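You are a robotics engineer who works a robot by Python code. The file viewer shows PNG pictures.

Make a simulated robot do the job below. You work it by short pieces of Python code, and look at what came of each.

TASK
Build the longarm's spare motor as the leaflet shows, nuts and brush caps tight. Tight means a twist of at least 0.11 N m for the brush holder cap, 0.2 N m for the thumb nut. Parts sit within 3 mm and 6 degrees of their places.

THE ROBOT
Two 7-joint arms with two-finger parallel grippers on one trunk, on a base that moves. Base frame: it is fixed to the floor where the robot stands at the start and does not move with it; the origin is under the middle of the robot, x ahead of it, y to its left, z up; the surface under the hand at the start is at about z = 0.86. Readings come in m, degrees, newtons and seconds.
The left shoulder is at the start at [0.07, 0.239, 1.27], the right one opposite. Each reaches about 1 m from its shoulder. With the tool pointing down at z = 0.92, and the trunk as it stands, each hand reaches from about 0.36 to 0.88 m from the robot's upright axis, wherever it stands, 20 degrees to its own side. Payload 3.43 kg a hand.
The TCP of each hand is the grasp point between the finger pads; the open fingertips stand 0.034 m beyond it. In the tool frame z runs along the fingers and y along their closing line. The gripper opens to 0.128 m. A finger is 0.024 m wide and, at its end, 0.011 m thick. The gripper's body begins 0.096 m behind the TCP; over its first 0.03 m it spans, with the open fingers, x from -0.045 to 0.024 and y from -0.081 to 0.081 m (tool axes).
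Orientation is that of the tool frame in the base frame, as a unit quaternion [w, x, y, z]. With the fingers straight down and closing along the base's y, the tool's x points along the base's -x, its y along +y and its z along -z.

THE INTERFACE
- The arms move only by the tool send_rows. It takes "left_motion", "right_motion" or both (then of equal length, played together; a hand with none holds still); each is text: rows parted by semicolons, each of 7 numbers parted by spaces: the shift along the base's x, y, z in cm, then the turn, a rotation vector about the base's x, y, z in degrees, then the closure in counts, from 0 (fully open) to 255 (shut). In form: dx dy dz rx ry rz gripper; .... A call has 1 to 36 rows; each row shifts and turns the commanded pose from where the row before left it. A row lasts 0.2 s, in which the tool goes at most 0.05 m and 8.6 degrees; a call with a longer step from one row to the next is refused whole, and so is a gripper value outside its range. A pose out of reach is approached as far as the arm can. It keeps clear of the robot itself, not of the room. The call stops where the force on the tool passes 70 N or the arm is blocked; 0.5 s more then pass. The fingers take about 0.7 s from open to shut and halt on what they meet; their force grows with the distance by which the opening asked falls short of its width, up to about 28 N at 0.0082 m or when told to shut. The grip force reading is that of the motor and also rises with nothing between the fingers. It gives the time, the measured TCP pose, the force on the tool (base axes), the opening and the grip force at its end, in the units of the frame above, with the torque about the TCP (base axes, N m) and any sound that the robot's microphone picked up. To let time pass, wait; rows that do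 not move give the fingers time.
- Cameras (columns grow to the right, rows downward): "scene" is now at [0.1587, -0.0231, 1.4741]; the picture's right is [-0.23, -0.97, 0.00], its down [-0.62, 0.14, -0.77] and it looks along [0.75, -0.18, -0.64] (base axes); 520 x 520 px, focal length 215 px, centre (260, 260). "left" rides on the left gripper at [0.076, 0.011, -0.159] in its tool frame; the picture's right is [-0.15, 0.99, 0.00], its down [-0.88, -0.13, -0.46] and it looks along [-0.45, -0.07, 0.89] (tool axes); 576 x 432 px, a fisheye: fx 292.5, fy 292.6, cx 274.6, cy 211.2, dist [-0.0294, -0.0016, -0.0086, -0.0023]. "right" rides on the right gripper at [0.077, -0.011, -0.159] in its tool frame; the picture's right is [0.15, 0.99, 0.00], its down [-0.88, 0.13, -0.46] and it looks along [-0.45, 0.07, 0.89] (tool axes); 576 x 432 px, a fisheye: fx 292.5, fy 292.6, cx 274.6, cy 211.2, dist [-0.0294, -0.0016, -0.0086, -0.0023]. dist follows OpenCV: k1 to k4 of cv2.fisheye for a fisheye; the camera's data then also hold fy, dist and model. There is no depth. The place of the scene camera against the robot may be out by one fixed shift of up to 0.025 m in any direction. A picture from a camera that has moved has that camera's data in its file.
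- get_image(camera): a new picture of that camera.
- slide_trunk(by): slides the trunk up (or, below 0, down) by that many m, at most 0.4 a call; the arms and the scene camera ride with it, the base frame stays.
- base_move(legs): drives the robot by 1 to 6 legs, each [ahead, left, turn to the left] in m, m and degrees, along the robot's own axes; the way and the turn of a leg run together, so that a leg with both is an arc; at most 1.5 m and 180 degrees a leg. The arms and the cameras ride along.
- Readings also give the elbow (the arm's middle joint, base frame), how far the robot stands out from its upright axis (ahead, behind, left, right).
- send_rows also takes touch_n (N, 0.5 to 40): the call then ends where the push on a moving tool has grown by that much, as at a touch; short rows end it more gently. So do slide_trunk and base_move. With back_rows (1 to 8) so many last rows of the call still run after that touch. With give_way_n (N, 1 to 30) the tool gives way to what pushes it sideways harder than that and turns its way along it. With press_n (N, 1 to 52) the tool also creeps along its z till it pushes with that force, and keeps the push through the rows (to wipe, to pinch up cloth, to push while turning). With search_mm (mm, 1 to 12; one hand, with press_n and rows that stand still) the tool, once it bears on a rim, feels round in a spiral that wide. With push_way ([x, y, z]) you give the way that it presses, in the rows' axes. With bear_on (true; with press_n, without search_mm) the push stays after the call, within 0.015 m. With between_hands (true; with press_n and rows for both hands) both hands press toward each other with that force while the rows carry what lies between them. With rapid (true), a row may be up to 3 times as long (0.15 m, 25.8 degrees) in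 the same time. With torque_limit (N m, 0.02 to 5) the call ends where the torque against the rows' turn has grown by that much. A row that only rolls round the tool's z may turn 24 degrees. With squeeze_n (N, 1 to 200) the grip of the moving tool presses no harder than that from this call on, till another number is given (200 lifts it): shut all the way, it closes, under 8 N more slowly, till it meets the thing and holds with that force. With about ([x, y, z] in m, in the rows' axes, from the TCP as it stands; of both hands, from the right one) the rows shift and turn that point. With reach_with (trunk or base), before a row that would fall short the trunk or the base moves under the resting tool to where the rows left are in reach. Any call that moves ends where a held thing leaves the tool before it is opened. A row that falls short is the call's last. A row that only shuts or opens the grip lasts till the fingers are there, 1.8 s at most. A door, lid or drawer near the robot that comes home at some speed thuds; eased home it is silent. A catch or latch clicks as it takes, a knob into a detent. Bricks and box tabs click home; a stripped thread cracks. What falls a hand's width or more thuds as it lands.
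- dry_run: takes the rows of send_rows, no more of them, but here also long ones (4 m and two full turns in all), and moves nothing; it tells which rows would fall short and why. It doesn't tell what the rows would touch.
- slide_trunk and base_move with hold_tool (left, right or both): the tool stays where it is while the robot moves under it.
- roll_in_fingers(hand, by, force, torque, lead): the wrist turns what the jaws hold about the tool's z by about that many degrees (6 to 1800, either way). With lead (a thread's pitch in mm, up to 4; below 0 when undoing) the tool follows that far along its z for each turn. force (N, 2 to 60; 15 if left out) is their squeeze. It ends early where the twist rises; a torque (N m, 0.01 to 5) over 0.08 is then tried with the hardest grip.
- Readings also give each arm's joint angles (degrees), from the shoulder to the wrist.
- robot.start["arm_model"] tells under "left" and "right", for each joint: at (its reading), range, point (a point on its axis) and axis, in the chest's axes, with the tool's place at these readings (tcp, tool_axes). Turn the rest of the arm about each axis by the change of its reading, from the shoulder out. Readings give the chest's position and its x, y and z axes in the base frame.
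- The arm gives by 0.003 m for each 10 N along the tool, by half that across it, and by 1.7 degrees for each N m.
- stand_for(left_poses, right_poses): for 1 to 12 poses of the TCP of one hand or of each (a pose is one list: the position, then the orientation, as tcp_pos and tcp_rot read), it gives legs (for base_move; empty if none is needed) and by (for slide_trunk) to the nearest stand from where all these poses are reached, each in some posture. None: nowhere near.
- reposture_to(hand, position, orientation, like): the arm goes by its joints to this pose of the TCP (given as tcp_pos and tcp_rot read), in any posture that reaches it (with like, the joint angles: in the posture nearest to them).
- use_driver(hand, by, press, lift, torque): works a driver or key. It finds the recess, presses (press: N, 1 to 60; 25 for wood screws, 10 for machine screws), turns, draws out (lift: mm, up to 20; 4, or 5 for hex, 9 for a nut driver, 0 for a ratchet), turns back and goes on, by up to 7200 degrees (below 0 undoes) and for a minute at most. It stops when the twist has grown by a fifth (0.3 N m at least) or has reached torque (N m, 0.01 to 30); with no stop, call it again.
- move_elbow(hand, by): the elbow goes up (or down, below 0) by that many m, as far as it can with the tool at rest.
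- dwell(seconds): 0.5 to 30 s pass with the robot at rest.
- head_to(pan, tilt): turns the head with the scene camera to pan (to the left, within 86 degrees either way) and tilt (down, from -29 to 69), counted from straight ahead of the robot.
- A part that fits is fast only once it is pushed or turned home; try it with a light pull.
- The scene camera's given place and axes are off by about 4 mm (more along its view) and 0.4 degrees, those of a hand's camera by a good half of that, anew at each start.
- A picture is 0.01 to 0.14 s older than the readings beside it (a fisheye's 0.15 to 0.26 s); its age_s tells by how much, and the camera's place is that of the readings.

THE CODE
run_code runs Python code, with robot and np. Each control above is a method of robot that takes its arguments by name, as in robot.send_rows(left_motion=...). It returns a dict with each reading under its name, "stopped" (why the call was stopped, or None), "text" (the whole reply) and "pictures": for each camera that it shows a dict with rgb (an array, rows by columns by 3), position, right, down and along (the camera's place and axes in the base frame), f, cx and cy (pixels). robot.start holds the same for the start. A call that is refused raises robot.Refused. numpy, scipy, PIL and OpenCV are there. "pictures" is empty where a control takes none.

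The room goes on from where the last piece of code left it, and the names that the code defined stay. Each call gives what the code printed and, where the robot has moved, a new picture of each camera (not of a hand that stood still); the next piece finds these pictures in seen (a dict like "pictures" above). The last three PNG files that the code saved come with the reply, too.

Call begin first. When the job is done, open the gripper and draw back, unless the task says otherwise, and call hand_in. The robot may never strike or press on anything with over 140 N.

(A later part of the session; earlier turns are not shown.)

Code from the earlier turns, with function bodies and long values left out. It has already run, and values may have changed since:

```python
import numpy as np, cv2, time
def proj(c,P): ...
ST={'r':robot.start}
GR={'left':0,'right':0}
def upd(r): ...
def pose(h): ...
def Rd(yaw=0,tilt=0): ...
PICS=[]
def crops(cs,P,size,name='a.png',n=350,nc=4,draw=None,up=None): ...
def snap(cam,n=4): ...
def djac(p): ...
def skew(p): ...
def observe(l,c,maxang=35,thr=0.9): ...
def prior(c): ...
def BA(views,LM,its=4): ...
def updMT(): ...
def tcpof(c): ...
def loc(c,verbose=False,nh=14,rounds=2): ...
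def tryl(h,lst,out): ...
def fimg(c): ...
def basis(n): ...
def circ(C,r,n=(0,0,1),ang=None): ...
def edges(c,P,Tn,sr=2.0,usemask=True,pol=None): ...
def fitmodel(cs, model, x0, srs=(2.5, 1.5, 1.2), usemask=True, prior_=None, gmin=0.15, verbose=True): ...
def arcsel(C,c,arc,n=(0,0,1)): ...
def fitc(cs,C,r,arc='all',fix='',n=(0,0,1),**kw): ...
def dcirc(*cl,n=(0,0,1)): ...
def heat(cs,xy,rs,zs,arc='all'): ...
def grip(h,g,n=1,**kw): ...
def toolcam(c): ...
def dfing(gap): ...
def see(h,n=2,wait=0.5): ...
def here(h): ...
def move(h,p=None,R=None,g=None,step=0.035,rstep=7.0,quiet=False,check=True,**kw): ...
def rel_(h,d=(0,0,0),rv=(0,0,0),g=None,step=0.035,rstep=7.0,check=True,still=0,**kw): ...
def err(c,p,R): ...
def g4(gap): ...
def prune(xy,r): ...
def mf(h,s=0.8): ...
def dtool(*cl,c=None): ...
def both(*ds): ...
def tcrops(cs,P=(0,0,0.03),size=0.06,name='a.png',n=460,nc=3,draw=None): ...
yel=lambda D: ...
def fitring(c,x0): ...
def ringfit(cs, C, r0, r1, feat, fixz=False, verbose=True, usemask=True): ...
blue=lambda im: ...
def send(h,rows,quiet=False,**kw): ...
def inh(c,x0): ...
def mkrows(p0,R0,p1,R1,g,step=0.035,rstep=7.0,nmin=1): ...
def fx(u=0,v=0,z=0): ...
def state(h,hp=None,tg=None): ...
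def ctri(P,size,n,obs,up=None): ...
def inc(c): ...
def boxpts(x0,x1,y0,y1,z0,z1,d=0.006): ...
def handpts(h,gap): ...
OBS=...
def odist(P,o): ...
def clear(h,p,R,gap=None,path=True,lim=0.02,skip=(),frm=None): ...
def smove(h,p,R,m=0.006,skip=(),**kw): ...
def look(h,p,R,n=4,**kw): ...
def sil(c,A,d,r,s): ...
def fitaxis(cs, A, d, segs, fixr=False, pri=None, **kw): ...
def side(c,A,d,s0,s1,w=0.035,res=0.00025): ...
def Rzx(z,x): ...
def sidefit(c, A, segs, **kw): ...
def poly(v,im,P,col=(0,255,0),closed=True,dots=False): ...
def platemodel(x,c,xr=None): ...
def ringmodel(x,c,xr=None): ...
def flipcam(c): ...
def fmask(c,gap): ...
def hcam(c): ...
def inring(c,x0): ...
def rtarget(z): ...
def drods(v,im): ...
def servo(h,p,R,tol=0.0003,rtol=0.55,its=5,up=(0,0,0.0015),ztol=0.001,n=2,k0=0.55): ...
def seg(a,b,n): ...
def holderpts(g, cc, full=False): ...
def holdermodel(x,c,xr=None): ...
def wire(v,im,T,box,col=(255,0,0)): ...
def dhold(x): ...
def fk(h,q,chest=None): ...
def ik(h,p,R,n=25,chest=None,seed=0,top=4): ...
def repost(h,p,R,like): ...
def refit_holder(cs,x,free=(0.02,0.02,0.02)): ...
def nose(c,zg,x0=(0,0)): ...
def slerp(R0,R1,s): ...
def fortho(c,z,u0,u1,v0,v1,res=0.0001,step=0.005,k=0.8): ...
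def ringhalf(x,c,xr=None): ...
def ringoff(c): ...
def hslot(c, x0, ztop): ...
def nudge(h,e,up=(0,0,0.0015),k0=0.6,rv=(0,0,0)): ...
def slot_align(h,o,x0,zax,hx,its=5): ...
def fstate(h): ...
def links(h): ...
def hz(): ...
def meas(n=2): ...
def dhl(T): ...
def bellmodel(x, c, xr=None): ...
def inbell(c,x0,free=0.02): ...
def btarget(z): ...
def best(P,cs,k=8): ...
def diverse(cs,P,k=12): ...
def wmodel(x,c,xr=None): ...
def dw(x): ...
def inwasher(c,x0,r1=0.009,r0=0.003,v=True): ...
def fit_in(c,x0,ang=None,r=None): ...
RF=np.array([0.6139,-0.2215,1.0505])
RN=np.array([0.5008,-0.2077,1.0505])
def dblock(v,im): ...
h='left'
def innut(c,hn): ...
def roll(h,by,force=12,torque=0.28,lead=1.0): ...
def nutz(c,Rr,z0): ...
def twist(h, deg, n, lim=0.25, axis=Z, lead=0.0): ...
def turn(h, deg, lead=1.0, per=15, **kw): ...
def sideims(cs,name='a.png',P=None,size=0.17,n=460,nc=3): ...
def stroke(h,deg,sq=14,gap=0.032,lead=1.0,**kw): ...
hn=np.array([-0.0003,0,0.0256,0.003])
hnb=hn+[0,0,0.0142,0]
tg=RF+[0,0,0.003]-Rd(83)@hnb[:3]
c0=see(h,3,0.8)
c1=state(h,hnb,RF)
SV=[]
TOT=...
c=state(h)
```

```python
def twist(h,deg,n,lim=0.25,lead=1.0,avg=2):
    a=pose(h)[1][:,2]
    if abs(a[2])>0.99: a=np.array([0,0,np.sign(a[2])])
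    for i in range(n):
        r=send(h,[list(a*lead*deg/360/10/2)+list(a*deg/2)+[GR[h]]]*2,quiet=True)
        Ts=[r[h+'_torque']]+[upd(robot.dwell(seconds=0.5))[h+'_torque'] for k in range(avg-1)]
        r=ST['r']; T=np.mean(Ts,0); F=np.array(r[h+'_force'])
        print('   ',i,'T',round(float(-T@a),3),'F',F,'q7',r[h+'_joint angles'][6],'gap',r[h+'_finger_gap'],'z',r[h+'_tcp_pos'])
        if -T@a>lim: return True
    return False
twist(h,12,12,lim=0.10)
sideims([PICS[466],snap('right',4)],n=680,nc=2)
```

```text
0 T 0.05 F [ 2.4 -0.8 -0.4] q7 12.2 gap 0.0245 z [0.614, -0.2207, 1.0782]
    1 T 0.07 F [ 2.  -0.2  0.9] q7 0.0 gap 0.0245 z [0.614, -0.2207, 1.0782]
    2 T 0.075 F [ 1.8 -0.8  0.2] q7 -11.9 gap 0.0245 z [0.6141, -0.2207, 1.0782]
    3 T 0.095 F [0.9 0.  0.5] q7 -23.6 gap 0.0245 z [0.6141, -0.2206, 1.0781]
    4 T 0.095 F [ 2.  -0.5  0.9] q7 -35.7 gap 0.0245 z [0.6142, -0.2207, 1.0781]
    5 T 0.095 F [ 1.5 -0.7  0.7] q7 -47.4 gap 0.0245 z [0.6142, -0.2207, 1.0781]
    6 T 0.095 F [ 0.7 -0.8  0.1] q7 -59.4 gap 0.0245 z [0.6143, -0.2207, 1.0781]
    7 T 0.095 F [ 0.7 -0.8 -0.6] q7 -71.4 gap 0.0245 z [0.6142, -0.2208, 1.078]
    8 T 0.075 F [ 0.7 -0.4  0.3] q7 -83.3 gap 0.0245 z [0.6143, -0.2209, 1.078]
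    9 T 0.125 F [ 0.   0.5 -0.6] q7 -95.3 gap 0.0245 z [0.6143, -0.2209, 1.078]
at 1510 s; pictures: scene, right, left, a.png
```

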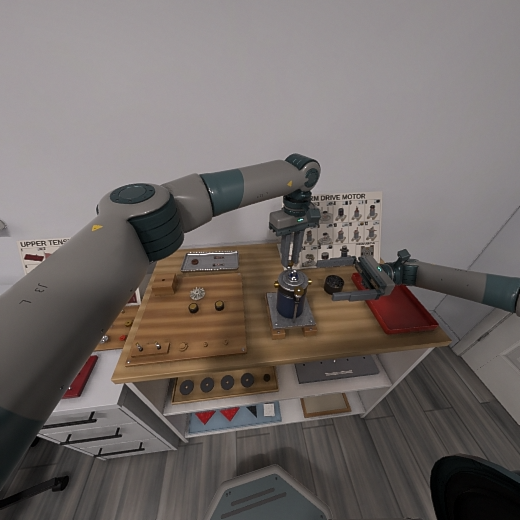

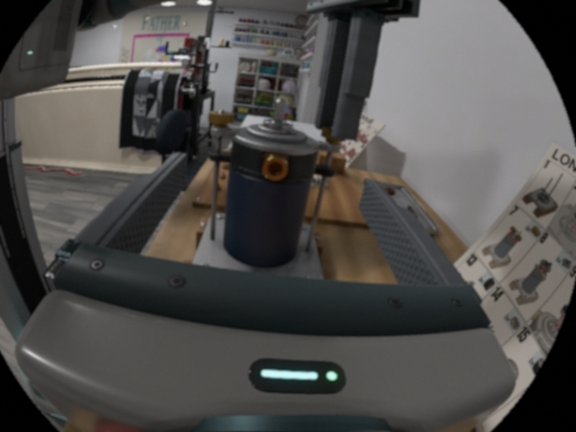

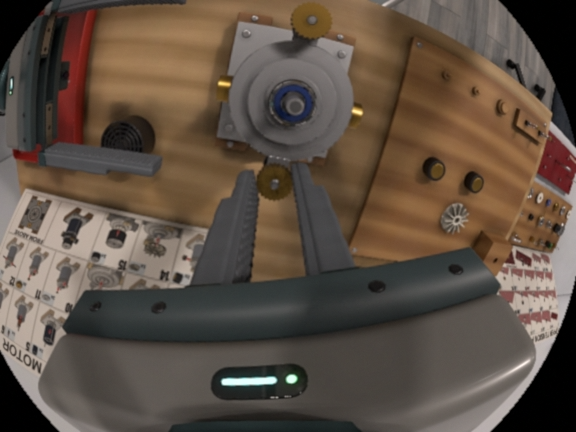

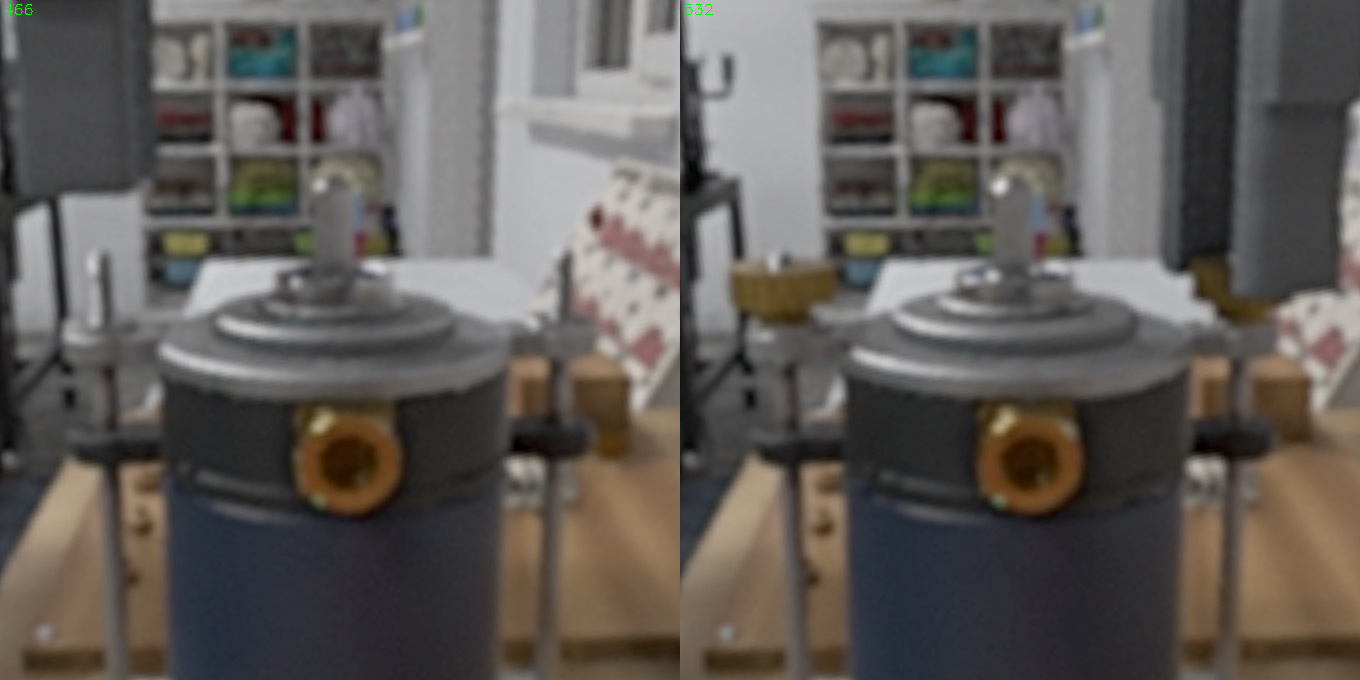

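```python
def knurl(c,hn,rr=np.arange(0.0112,0.0136,0.0003)):
    tc=toolcam(c); a=np.radians(np.arange(0,360,1.)); 
    b=fit_in(c,np.r_[hn[:3],0.0125],np.r_[np.arange(-60,61,5.),np.arange(120,241,5.)])
    P=np.zeros((len(rr),len(a),3)); P[...,0]=b[0]+rr[:,None]*np.cos(a); P[...,1]=b[1]+rr[:,None]*np.sin(a); P[...,2]=hn[2]
    f=c['rgb'].astype(np.float32); y=f[...,0]-f[...,2]
    from scipy.ndimage import map_coordinates,gaussian_filter1d
    u=proj(tc,P); S=map_coordinates(y,[u[...,1],u[...,0]],order=3).mean(0); S=S-gaussian_filter1d(S,8,mode='wrap')
    Fq=np.fft.rfft(S); k=np.argsort(-np.abs(Fq[15:45]))[:3]+15
    print('teeth',k,np.round(np.abs(Fq[k])),np.round(np.degrees(np.angle(Fq[k]))), 'k24',np.round(np.abs(Fq[24])),np.round(np.degrees(np.angle(Fq[24]))/24,1)); return S
c1=see(h,4); p,R=tcpof(c1); hk=np.array([0,0,p[2]-1.0488]); S1=knurl(c1,hk)
twist(h,6,1); c2=see(h,4); S2=knurl(c2,hk)
twist(h,6,1); c3=see(h,4); S3=knurl(c3,hk)
tcrops([c1,c2,c3],size=0.04)
```

```text
fit [ 0.25  0.12 29.47 12.37] n 40 / 50 med 0.12
teeth [15 23 25] [57. 52. 34.] [-77. 134. 103.] k24 33.0 7.0
    0 T 0.13 F [ 0.8  0.5 -0.3] q7 -101.2 gap 0.0245 z [0.6143, -0.221, 1.078]
fit [ 1.17  0.23 29.47 13.13] n 37 / 50 med 0.16
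teeth [22 23 17] [56. 43. 40.] [145. 163. 166.] k24 18.0 -3.4
    0 T 0.12 F [ 1.  -2.9  0.6] q7 -107.1 gap 0.025 z [0.6141, -0.2208, 1.0782]
fit [ 0.93  0.2  29.47 13.18] n 41 / 50 med 0.13
teeth [22 16 21] [57. 54. 52.] [-153.  -56.  106.] k24 6.0 7.5
at 1514 s; pictures: scene, right, left, a.png
```

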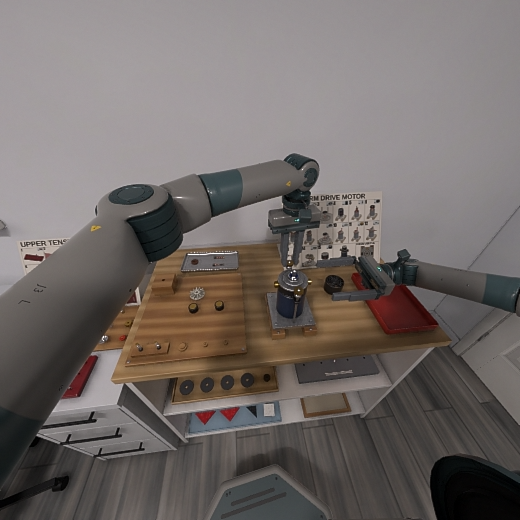

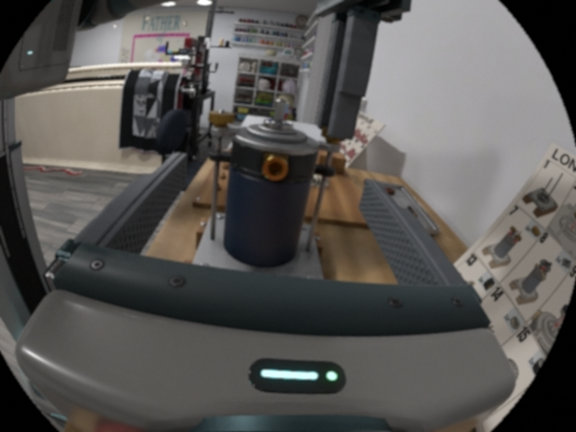

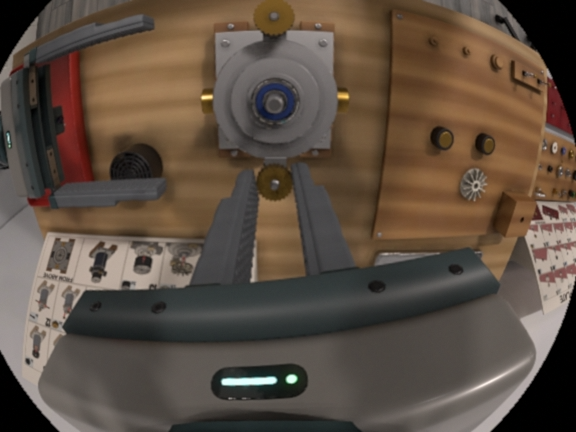

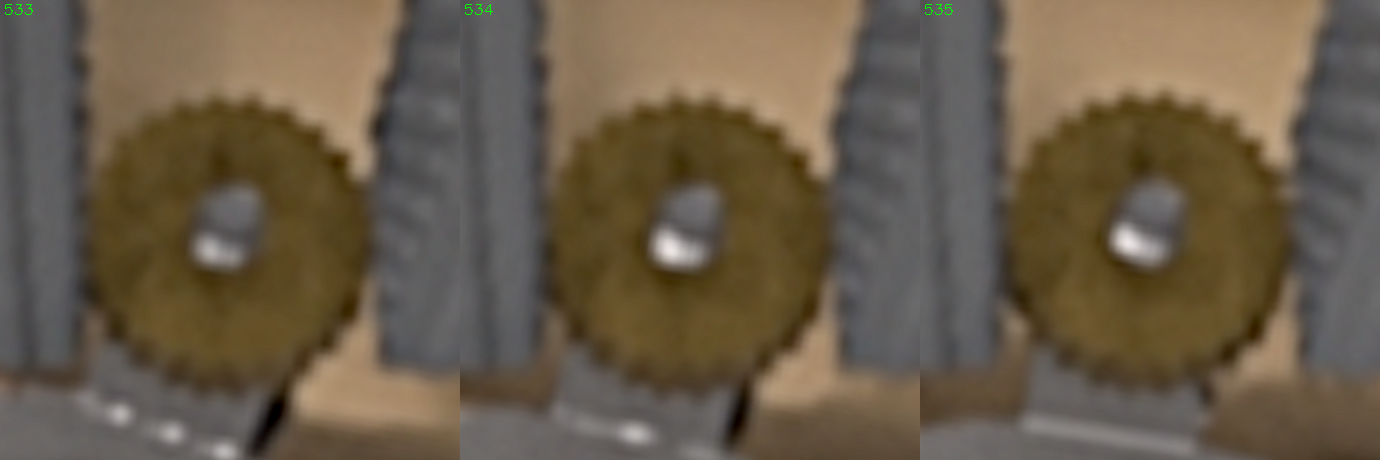

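```python
grip(h,g4(0.032),3,quiet=True)
rel_(h,(0,0,0.042),step=0.008)
OBS['nutF']=('c',RF[:2].copy(),0.0135,1.03,1.051)
RN2=np.array([0.5005,-0.2078,1.0505])
smove(h,np.array([RN2[0],RN2[1],1.118]),Rd(100))
move(h,None,Rd(173),rstep=8)
move(h,np.array([RN2[0],RN2[1],1.092]),Rd(173),step=0.008)
c=servo(h,np.array([RN2[0],RN2[1],1.090]),Rd(173),tol=0.0005,its=3,k0=0.45)
move(h,np.array([RN2[0],RN2[1],1.0748]),Rd(173),step=0.002,touch_n=3)
c=state(h); nutz(c,RN,1.049)
grip(h,255,2,squeeze_n=200); fstate(h)
```

```text
left t=1517.7 p=[ 0.6127 -0.2218  1.1197] F=[-0.6  0.6  0.5] T=[ 0.    0.03 -0.04] gap=0.0322 gf=0.1 stop=None
left t=1521.7 p=[ 0.503  -0.2085  1.1189] F=[0.7 0.1 0.1] T=[-0.05  0.01  0.02] gap=0.0322 gf=0.1 stop=None
left t=1524.5 p=[ 0.5025 -0.2063  1.1184] F=[-0.3 -0.2  0.4] T=[-0.02  0.   -0.03] gap=0.0322 gf=0.1 stop=None
left t=1526.1 p=[ 0.499  -0.2086  1.0935] F=[-0.1 -0.2 -0.9] T=[ 0.01 -0.03  0.02] gap=0.0322 gf=0.0 stop=None
  servo 536 242 [ 1.46  1.78 -3.2 ] [ 0.06  0.09 -0.18]
  servo 537 262 [0.32 0.21 0.07] [ 0.03  0.09 -0.24]
left t=1530.4 p=[ 0.4993 -0.2078  1.0753] F=[ 0.5 -0.3 -0.1] T=[-0.01  0.    0.01] gap=0.0322 gf=0.1 stop=None
state 538 p=[ 499.54 -208.18 1074.71] rd=[ 499.1 -207.8 1075. ] F=[-0.1  0.1 -0.1] T=[0.03, -0.02, -0.02] gap=0.0322
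fit [ 500.8  -207.7  1050.78   12.66] n 61 / 72 med 0.35
left t=1532.0 p=[ 0.4992 -0.2074  1.0751] F=[-1.   1.5 -0.3] T=[-0.01 -0.02  0.02] gap=0.0246 gf=28.1 stop=None
  uvz [ -58.4   -0.  1075.1] F uvz [-2.   1.1 -0.1] T [-0.04, 0.03, 0.0] gap 0.0246 gf 28.0
at 1533 s; pictures: scene, right, left
```

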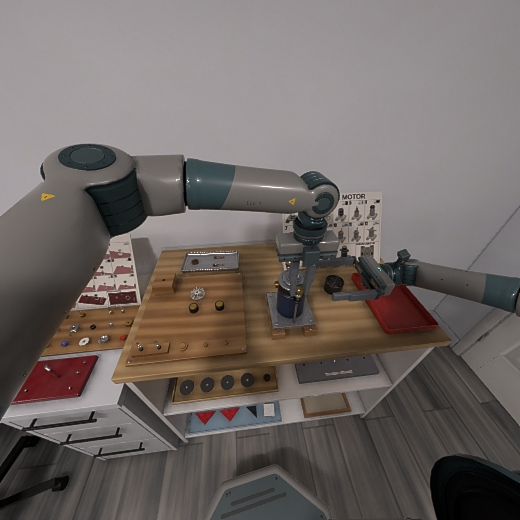

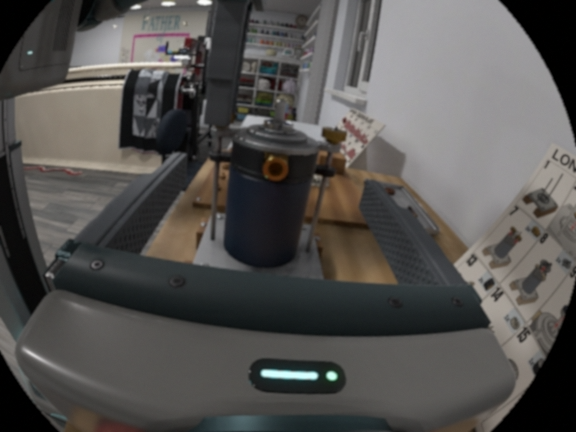

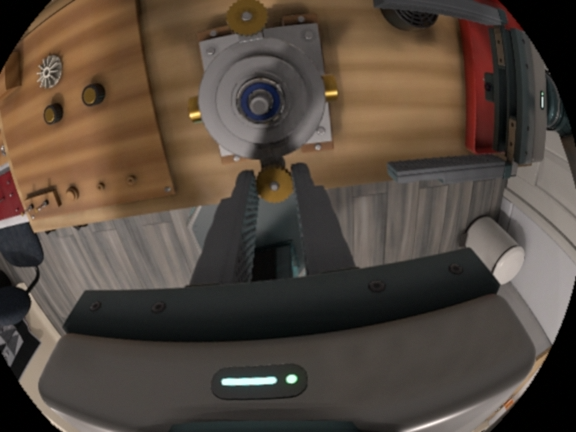

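```python
twist(h,12,17,lim=0.14)
sideims([PICS[466],snap('right',4)],n=680,nc=2)
```

```text
0 T 0.045 F [-1.1  3.   0.3] q7 73.3 gap 0.0246 z [0.4994, -0.2066, 1.0738]
    1 T 0.065 F [-1.   4.  -0.3] q7 61.5 gap 0.0246 z [0.4995, -0.2065, 1.0738]
    2 T 0.05 F [-0.5  2.9  0.3] q7 49.6 gap 0.0246 z [0.4996, -0.2063, 1.0738]
    3 T 0.06 F [-1.4  2.7  0. ] q7 37.8 gap 0.0246 z [0.4998, -0.2063, 1.0737]
    4 T 0.005 F [-0.4  3.4 -0.1] q7 25.8 gap 0.0246 z [0.4998, -0.2063, 1.0747]
    5 T 0.04 F [-1.   2.8  0.3] q7 13.8 gap 0.0248 z [0.5, -0.2063, 1.0746]
    6 T 0.04 F [0.2 2.  0.5] q7 2.1 gap 0.0248 z [0.5001, -0.2063, 1.0746]
    7 T 0.075 F [1.8 2.  0.1] q7 -9.8 gap 0.0248 z [0.5002, -0.2063, 1.0746]
    8 T 0.075 F [ 2.   1.1 -0.3] q7 -21.5 gap 0.0244 z [0.4996, -0.2073, 1.0733]
    9 T 0.085 F [ 1.  -0.9  0.1] q7 -33.6 gap 0.0244 z [0.4995, -0.2072, 1.0733]
    10 T 0.095 F [ 1.6 -1.8 -0.2] q7 -45.3 gap 0.0244 z [0.4995, -0.2072, 1.0733]
    11 T 0.08 F [ 1.7 -1.4 -0.4] q7 -57.5 gap 0.0244 z [0.4994, -0.2071, 1.0733]
    12 T 0.065 F [-2.5  0.3  0.4] q7 -69.5 gap 0.0243 z [0.4993, -0.2071, 1.0733]
    13 T 0.13 F [-2.   0.4 -0.8] q7 -81.4 gap 0.0243 z [0.4997, -0.2071, 1.0733]
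    14 T 0.125 F [-3.3  0.2 -0.5] q7 -93.5 gap 0.0243 z [0.4997, -0.2071, 1.0733]
    15 T 0.12 F [-2.2  0.5  0.7] q7 -105.4 gap 0.0243 z [0.4997, -0.207, 1.0733]
    16 T 0.165 F [-2.6  0.7  0.3] q7 -117.6 gap 0.0244 z [0.4999, -0.207, 1.0733]
at 1558 s; pictures: scene, right, left, a.png
```

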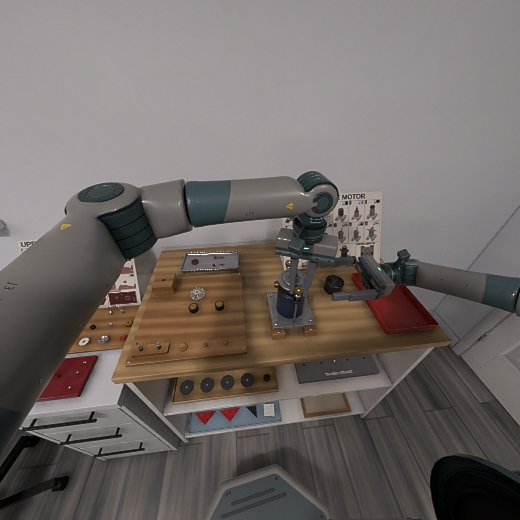

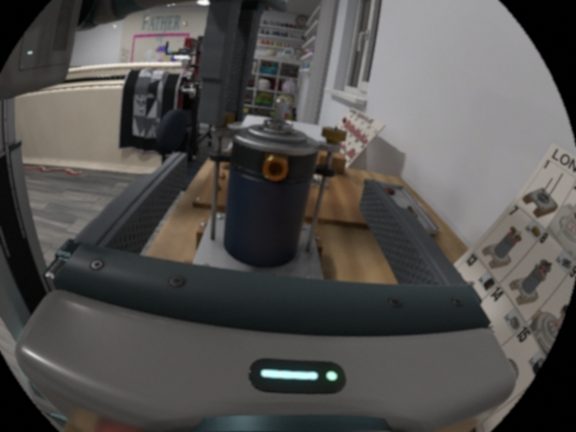

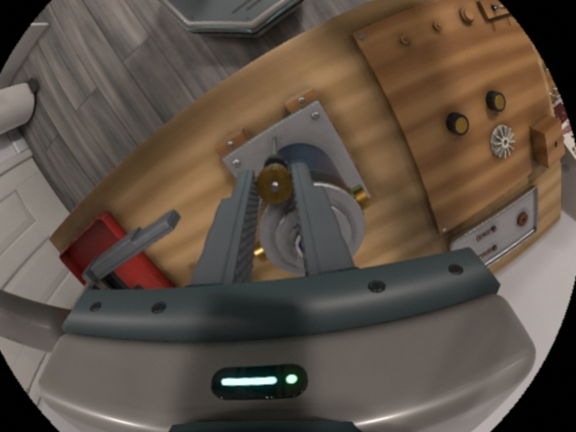

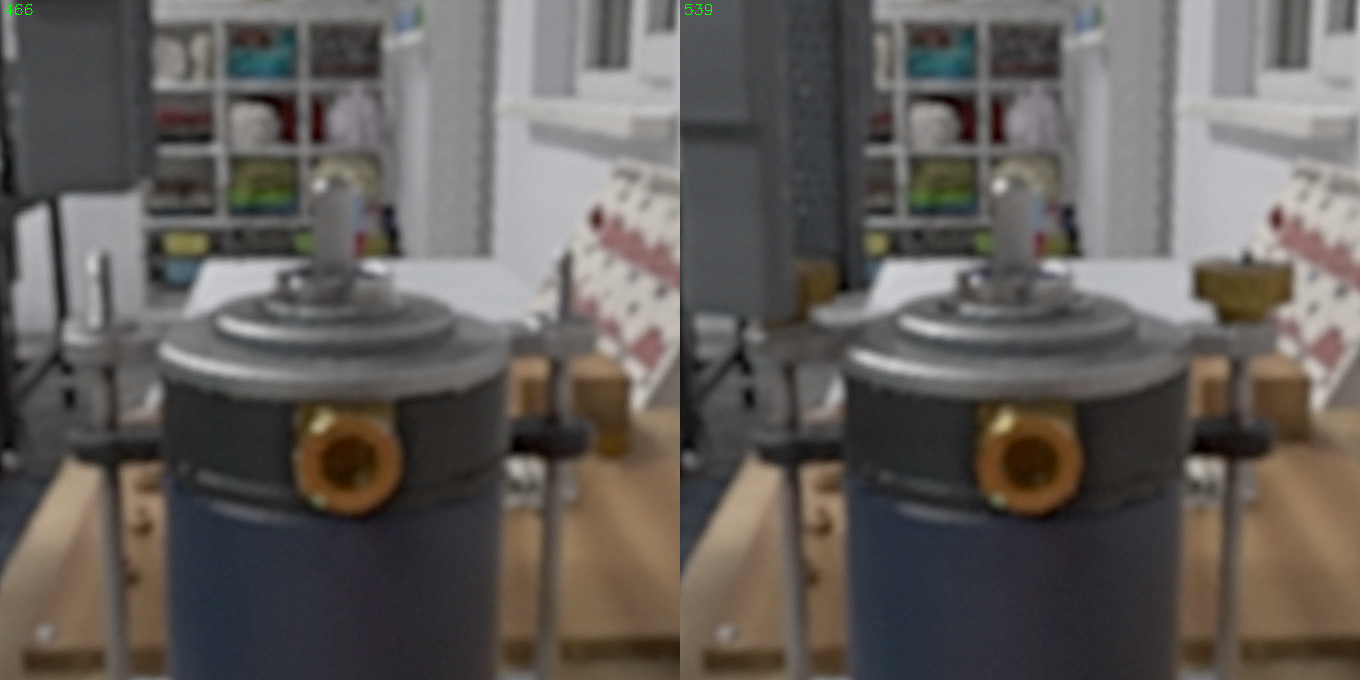

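```python
def regrip(h,back,gap=0.032,sq=200,d=(0,0,0)):
    grip(h,g4(gap),3,quiet=True); turn(h,-back,lead=0,per=20,quiet=True)
    if np.any(d): nudge(h,d)
    grip(h,255,2,squeeze_n=sq,quiet=True); fstate(h)
regrip(h,195,d=(0,0,0.0015))
c1=see(h,3)
twist(h,10,10,lim=0.25,lead=0,avg=3)
c2=see(h,3)
tcrops([c1,c2],size=0.04)
sideims([PICS[466],snap('right',4)],'b.png',n=680,nc=2)
```

```text
uvz [ -56.9   -0.1 1077.3] F uvz [-1.3 -0.1  0. ] T [-0.03, 0.06, 0.01] gap 0.0248 gf 28.2
    0 T 0.043 F [ 1.8  3.8 -0.2] q7 66.1 gap 0.0247 z [0.5005, -0.2086, 1.076]
    1 T 0.117 F [-0.4  3.2  1. ] q7 56.3 gap 0.0246 z [0.5002, -0.2084, 1.0761]
    2 T 0.15 F [-0.1  2.3  0.8] q7 46.3 gap 0.0247 z [0.5004, -0.2085, 1.076]
    3 T 0.133 F [ 1.8 -0.9 -0.5] q7 36.8 gap 0.0247 z [0.5003, -0.2084, 1.076]
    4 T 0.137 F [ 1.8 -1.4  0.4] q7 26.7 gap 0.0247 z [0.5004, -0.2084, 1.0759]
    5 T 0.147 F [ 2.2 -0.5 -0.7] q7 17.0 gap 0.0247 z [0.5003, -0.2084, 1.0759]
    6 T 0.137 F [ 2.6 -0.6  0.7] q7 7.1 gap 0.0247 z [0.5003, -0.2083, 1.0759]
    7 T 0.153 F [2.  0.  0.7] q7 -2.6 gap 0.0247 z [0.5002, -0.2083, 1.0759]
    8 T 0.167 F [-1.4 -0.7  0. ] q7 -13.0 gap 0.0247 z [0.5003, -0.2082, 1.0759]
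    9 T 0.157 F [2.2 0.9 0.1] q7 -22.6 gap 0.0248 z [0.5003, -0.2083, 1.0758]
at 1584 s; pictures: scene, right, left, a.png, b.png
```

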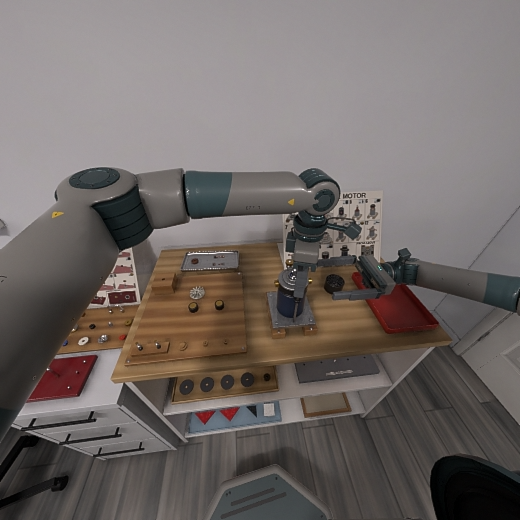

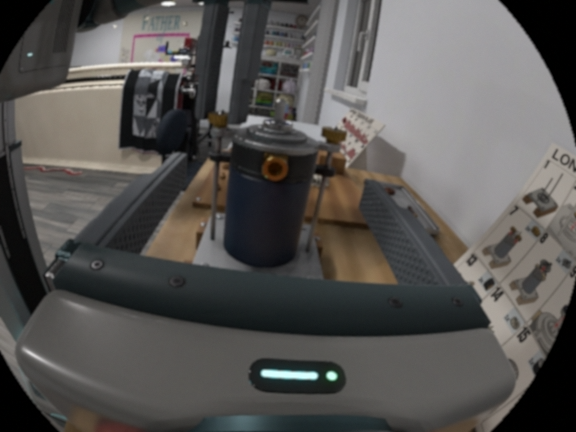

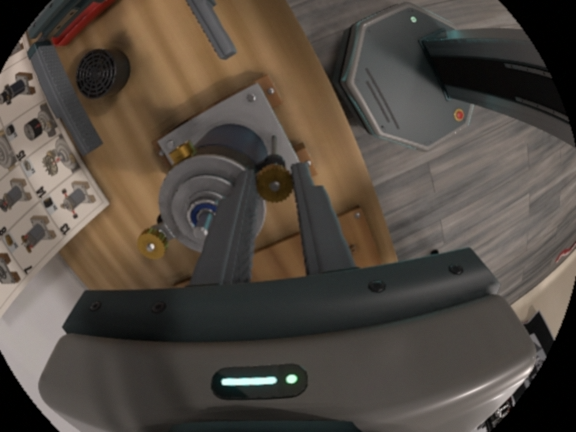

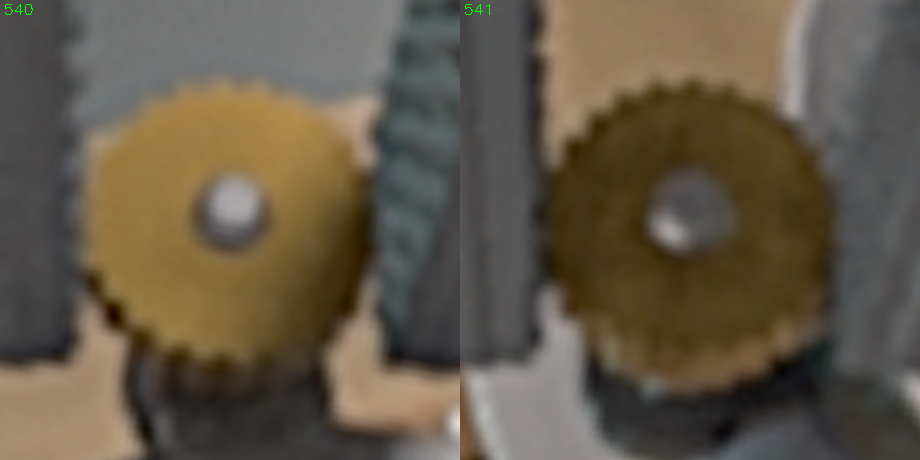

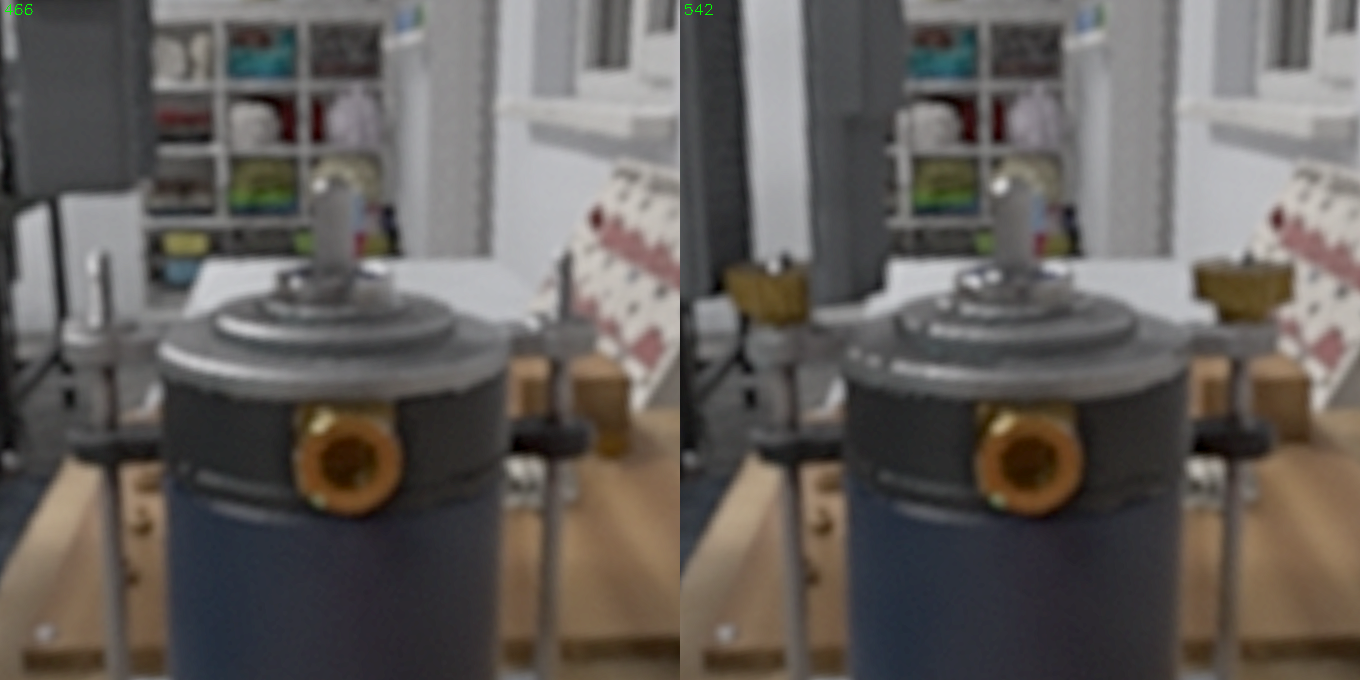

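```python
cs=[c2]
for i in range(5):
    twist(h,5,1,lim=0.25,lead=0,avg=2); cs.append(see(h,4))
tcrops(cs,P=(-0.008,0,0.028),size=0.028)
```

```text
0 T 0.14 F [ 1.9 -0.7 -0.2] q7 -27.7 gap 0.0248 z [0.5004, -0.2088, 1.0747]
    0 T 0.135 F [1.1 0.  0.5] q7 -32.5 gap 0.0245 z [0.5006, -0.2085, 1.0747]
    0 T 0.11 F [-1.3  1.4  0.9] q7 -37.7 gap 0.0244 z [0.5006, -0.2085, 1.0747]
    0 T 0.245 F [2.  1.6 0.6] q7 -42.3 gap 0.0243 z [0.5007, -0.2085, 1.0748]
    0 T 0.335 F [-1.5  1.5  0.6] q7 -47.6 gap 0.0245 z [0.5005, -0.2084, 1.0748]
at 1594 s; pictures: scene, right, left, a.png
```

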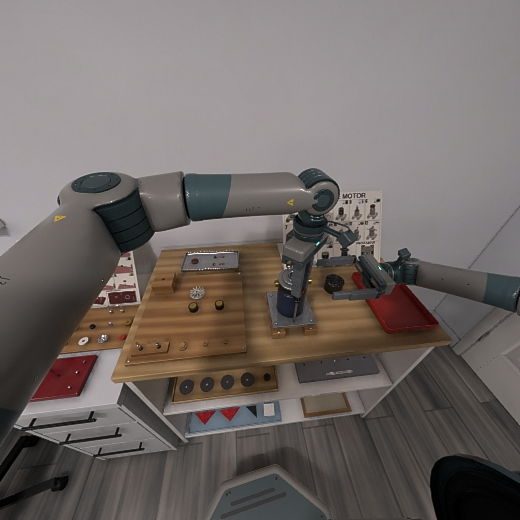

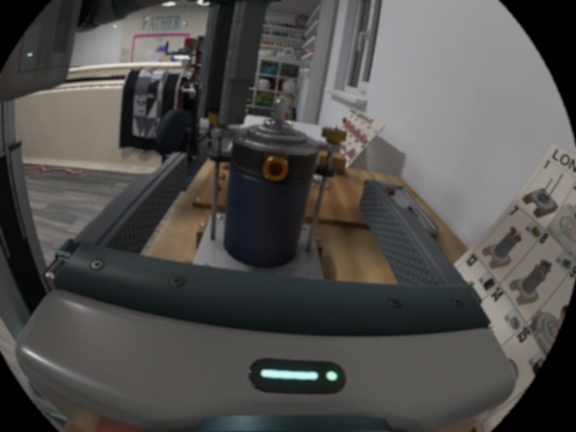

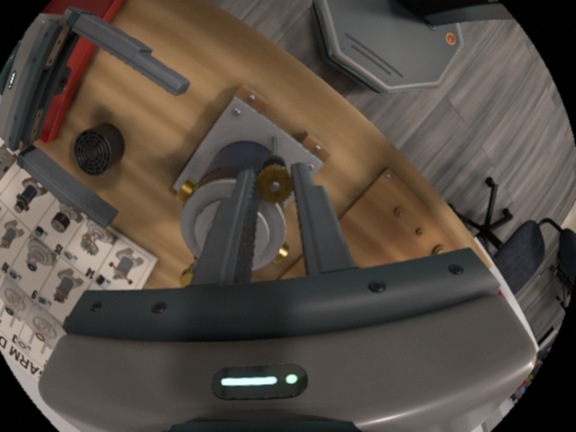

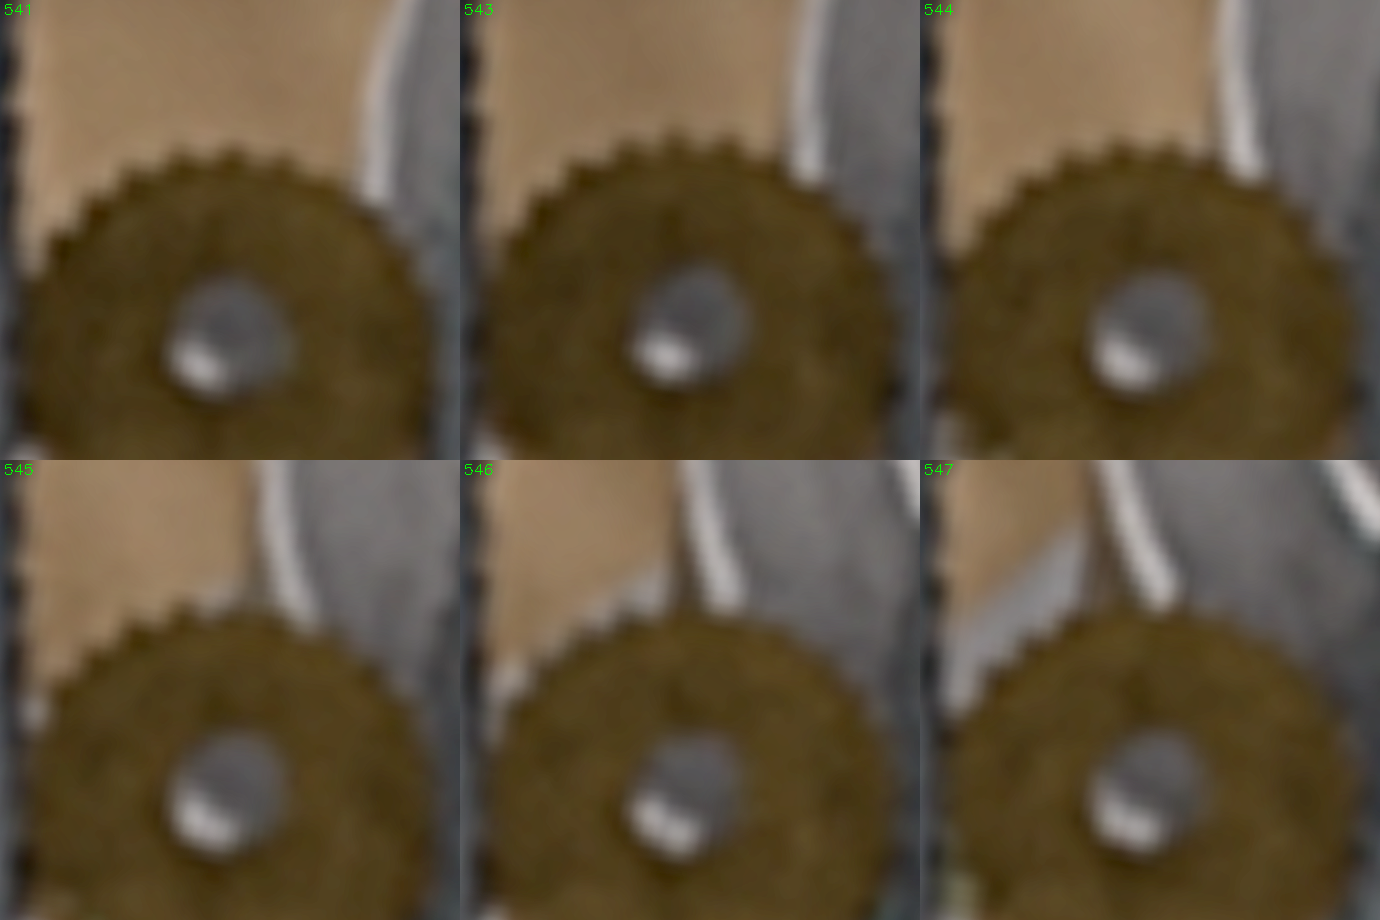

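```python
print([upd(robot.dwell(seconds=0.5))['left_torque'] for i in range(3)])
grip(h,g4(0.032),3,quiet=True); fstate(h)
rel_(h,(0,0,0.042),step=0.008)
RF2=np.array([0.6141,-0.2214,1.0505])
smove(h,np.array([RF2[0],RF2[1],1.118]),Rd(110))
move(h,None,Rd(183),rstep=8)
move(h,np.array([RF2[0],RF2[1],1.092]),Rd(183),step=0.008)
c=servo(h,np.array([RF2[0],RF2[1],1.090]),Rd(183),tol=0.0005,its=3,k0=0.45)
move(h,np.array([RF2[0],RF2[1],1.0742]),Rd(183),step=0.002,touch_n=3)
c=state(h); nutz(c,RF,1.049)
grip(h,255,2,squeeze_n=200); fstate(h)
cs=[see(h,4)]
for i in range(5):
    d=twist(h,5,1,lim=0.26,lead=0,avg=2); cs.append(see(h,4))
    if d: break
tcrops(cs,P=(-0.008,0,0.028),size=0.028)
```

```text
[[-0.12, -0.04, 0.27], [-0.12, -0.02, 0.22], [-0.02, -0.02, 0.31]]
  uvz [ -56.5   -0.5 1076.1] F uvz [-0.3  0.2 -0. ] T [-0.01, 0.02, 0.0] gap 0.0323 gf 0.0
left t=1598.6 p=[ 0.4999 -0.2061  1.1181] F=[ 0.4  0.7 -0.4] T=[ 0.01 -0.02 -0.01] gap=0.0323 gf=0.1 stop=None
left t=1601.9 p=[ 0.6143 -0.2234  1.1183] F=[-0.6  0.7  0.3] T=[-0.03  0.    0.01] gap=0.0323 gf=0.1 stop=None
left t=1604.9 p=[ 0.6145 -0.2237  1.1178] F=[-0.1 -0.6  0.5] T=[-0.01 -0.01  0.02] gap=0.0323 gf=0.1 stop=None
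left t=1606.6 p=[ 0.6141 -0.2209  1.0919] F=[ 0.1  0.  -0.7] T=[-0.01  0.02 -0.01] gap=0.0323 gf=0.0 stop=None
  servo 548 190 [-0.11 -0.35 -1.89] [ 0.06 -0.03 -0.02]
  servo 549 194 [-0.88 -0.11 -0.96] [ 0.07 -0.04 -0.01]
  servo 550 187 [-0.08 -0.38 -0.46] [ 0.07 -0.05 -0.06]
left t=1612.0 p=[ 0.6138 -0.2209  1.0743] F=[ 0.   0.2 -0.8] T=[-0.03 -0.01 -0.01] gap=0.0323 gf=0.1 stop=None
state 551 p=[ 613.92 -221.03 1073.41] rd=[ 613.8 -221.  1073.8] F=[-0.1 -0.   0.1] T=[0.0, 0.03, -0.01] gap=0.0323
fit [ 613.9  -221.5  1049.84   12.63] n 71 / 72 med 0.34
left t=1613.6 p=[ 0.6139 -0.2213  1.0738] F=[ 1.2 -1.5  0.4] T=[-0.17 -0.05  0.03] gap=0.0245 gf=28.5 stop=None
  uvz [  57.1    0.3 1073.8] F uvz [ 0.9 -1.2  0.7] T [-0.1, -0.04, 0.03] gap 0.0245 gf 28.0
    0 T 0.175 F [ 1.6 -2.6 -0.4] q7 68.6 gap 0.0247 z [0.6142, -0.2211, 1.0731]
    0 T 0.09 F [ 1.  -1.2  0. ] q7 63.8 gap 0.0251 z [0.6144, -0.2211, 1.0731]
    0 T 0.13 F [-0.2 -2.9 -1.1] q7 58.6 gap 0.0251 z [0.6145, -0.2211, 1.0734]
    0 T 0.14 F [ 1.  -2.2 -0.3] q7 54.2 gap 0.025 z [0.6142, -0.2211, 1.0735]
    0 T 0.04 F [-0.8 -3.7 -0.2] q7 49.0 gap 0.0247 z [0.6139, -0.2215, 1.0743]
at 1625 s; pictures: scene, right, left, a.png
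```

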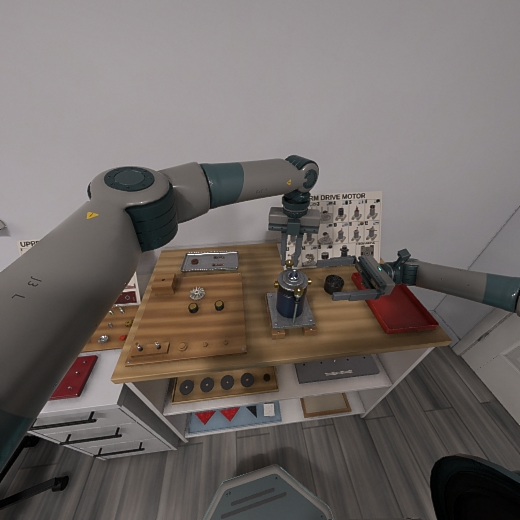

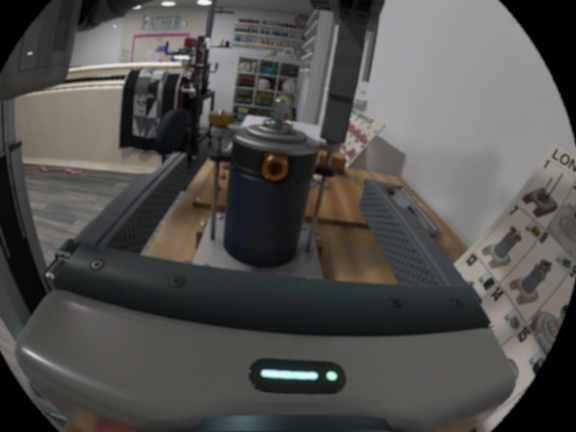

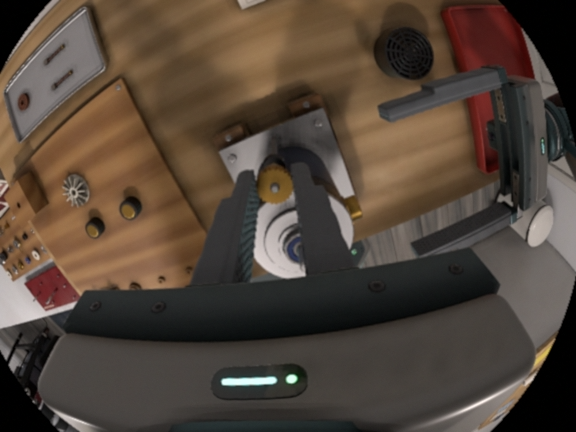

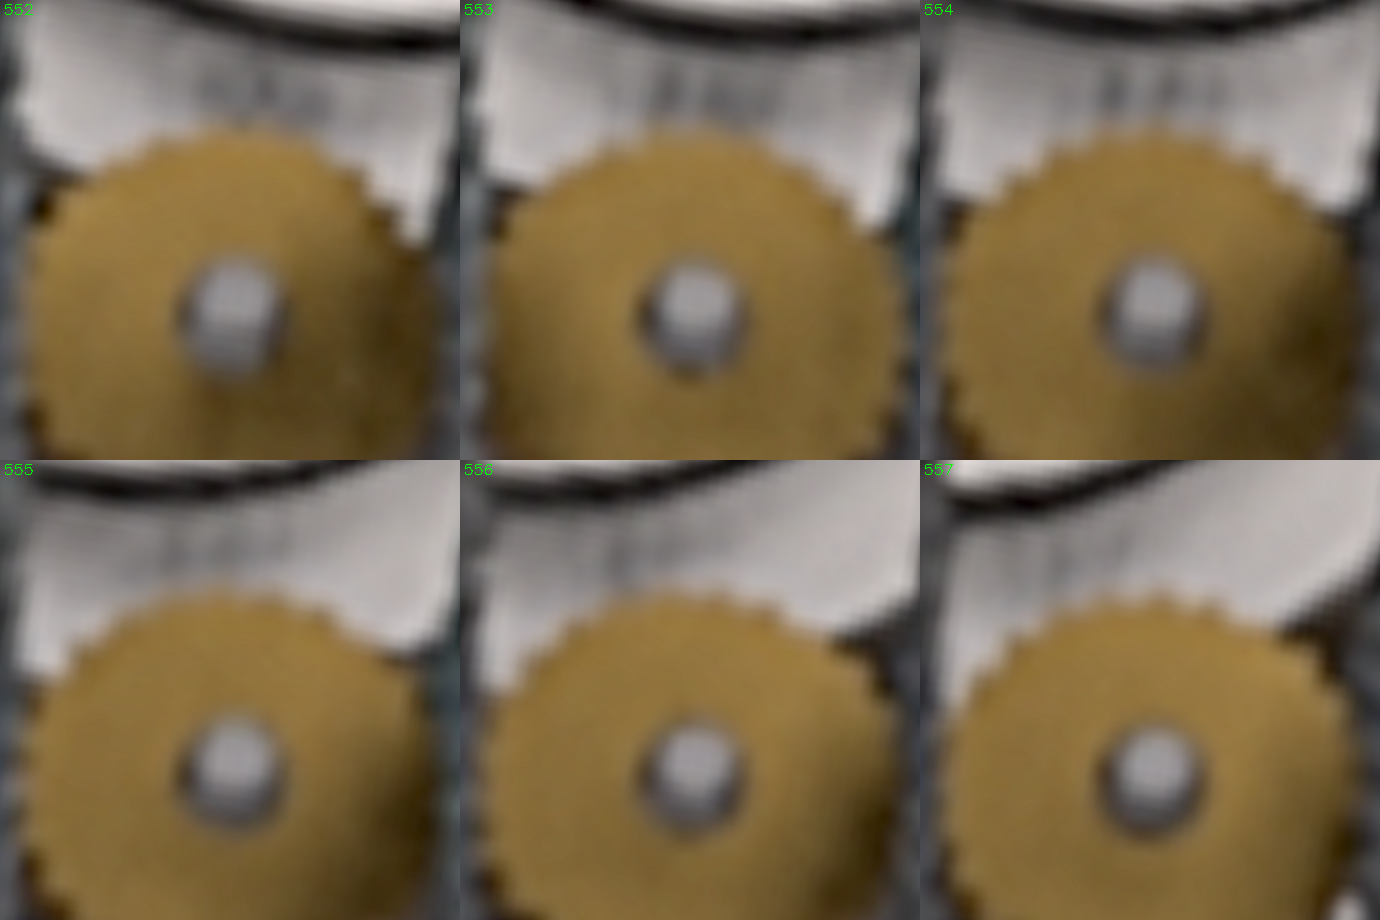

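```python
cs=[cs[-1]]
for i in range(8):
    d=twist(h,3,1,lim=0.27,lead=0,avg=3); cs.append(see(h,4))
    if d: break
tcrops(cs,P=(0.004,0,0.026),size=0.036)
```

```text
0 T 0.113 F [-1.4 -2.  -0.2] q7 45.9 gap 0.0246 z [0.6138, -0.2215, 1.0744]
    0 T 0.153 F [ 0.2 -2.9 -0.4] q7 42.8 gap 0.0245 z [0.6137, -0.2215, 1.0745]
    0 T 0.143 F [ 0.4 -2.9  0.1] q7 40.2 gap 0.0245 z [0.6137, -0.2214, 1.0745]
    0 T 0.15 F [ 0.4  0.  -0.4] q7 37.2 gap 0.0246 z [0.6135, -0.2215, 1.0746]
    0 T 0.17 F [ 0.2 -0.3 -0.2] q7 34.0 gap 0.0244 z [0.6135, -0.2215, 1.0746]
    0 T 0.15 F [-0.2  0.1 -0.3] q7 31.3 gap 0.0244 z [0.6135, -0.2214, 1.0747]
    0 T 0.153 F [-1.7  0.1 -0.1] q7 28.0 gap 0.0249 z [0.6136, -0.2216, 1.0747]
    0 T 0.11 F [-0.4  0.1  0.9] q7 25.4 gap 0.0249 z [0.6136, -0.2215, 1.0747]
at 1644 s; pictures: scene, right, left, a.png
```

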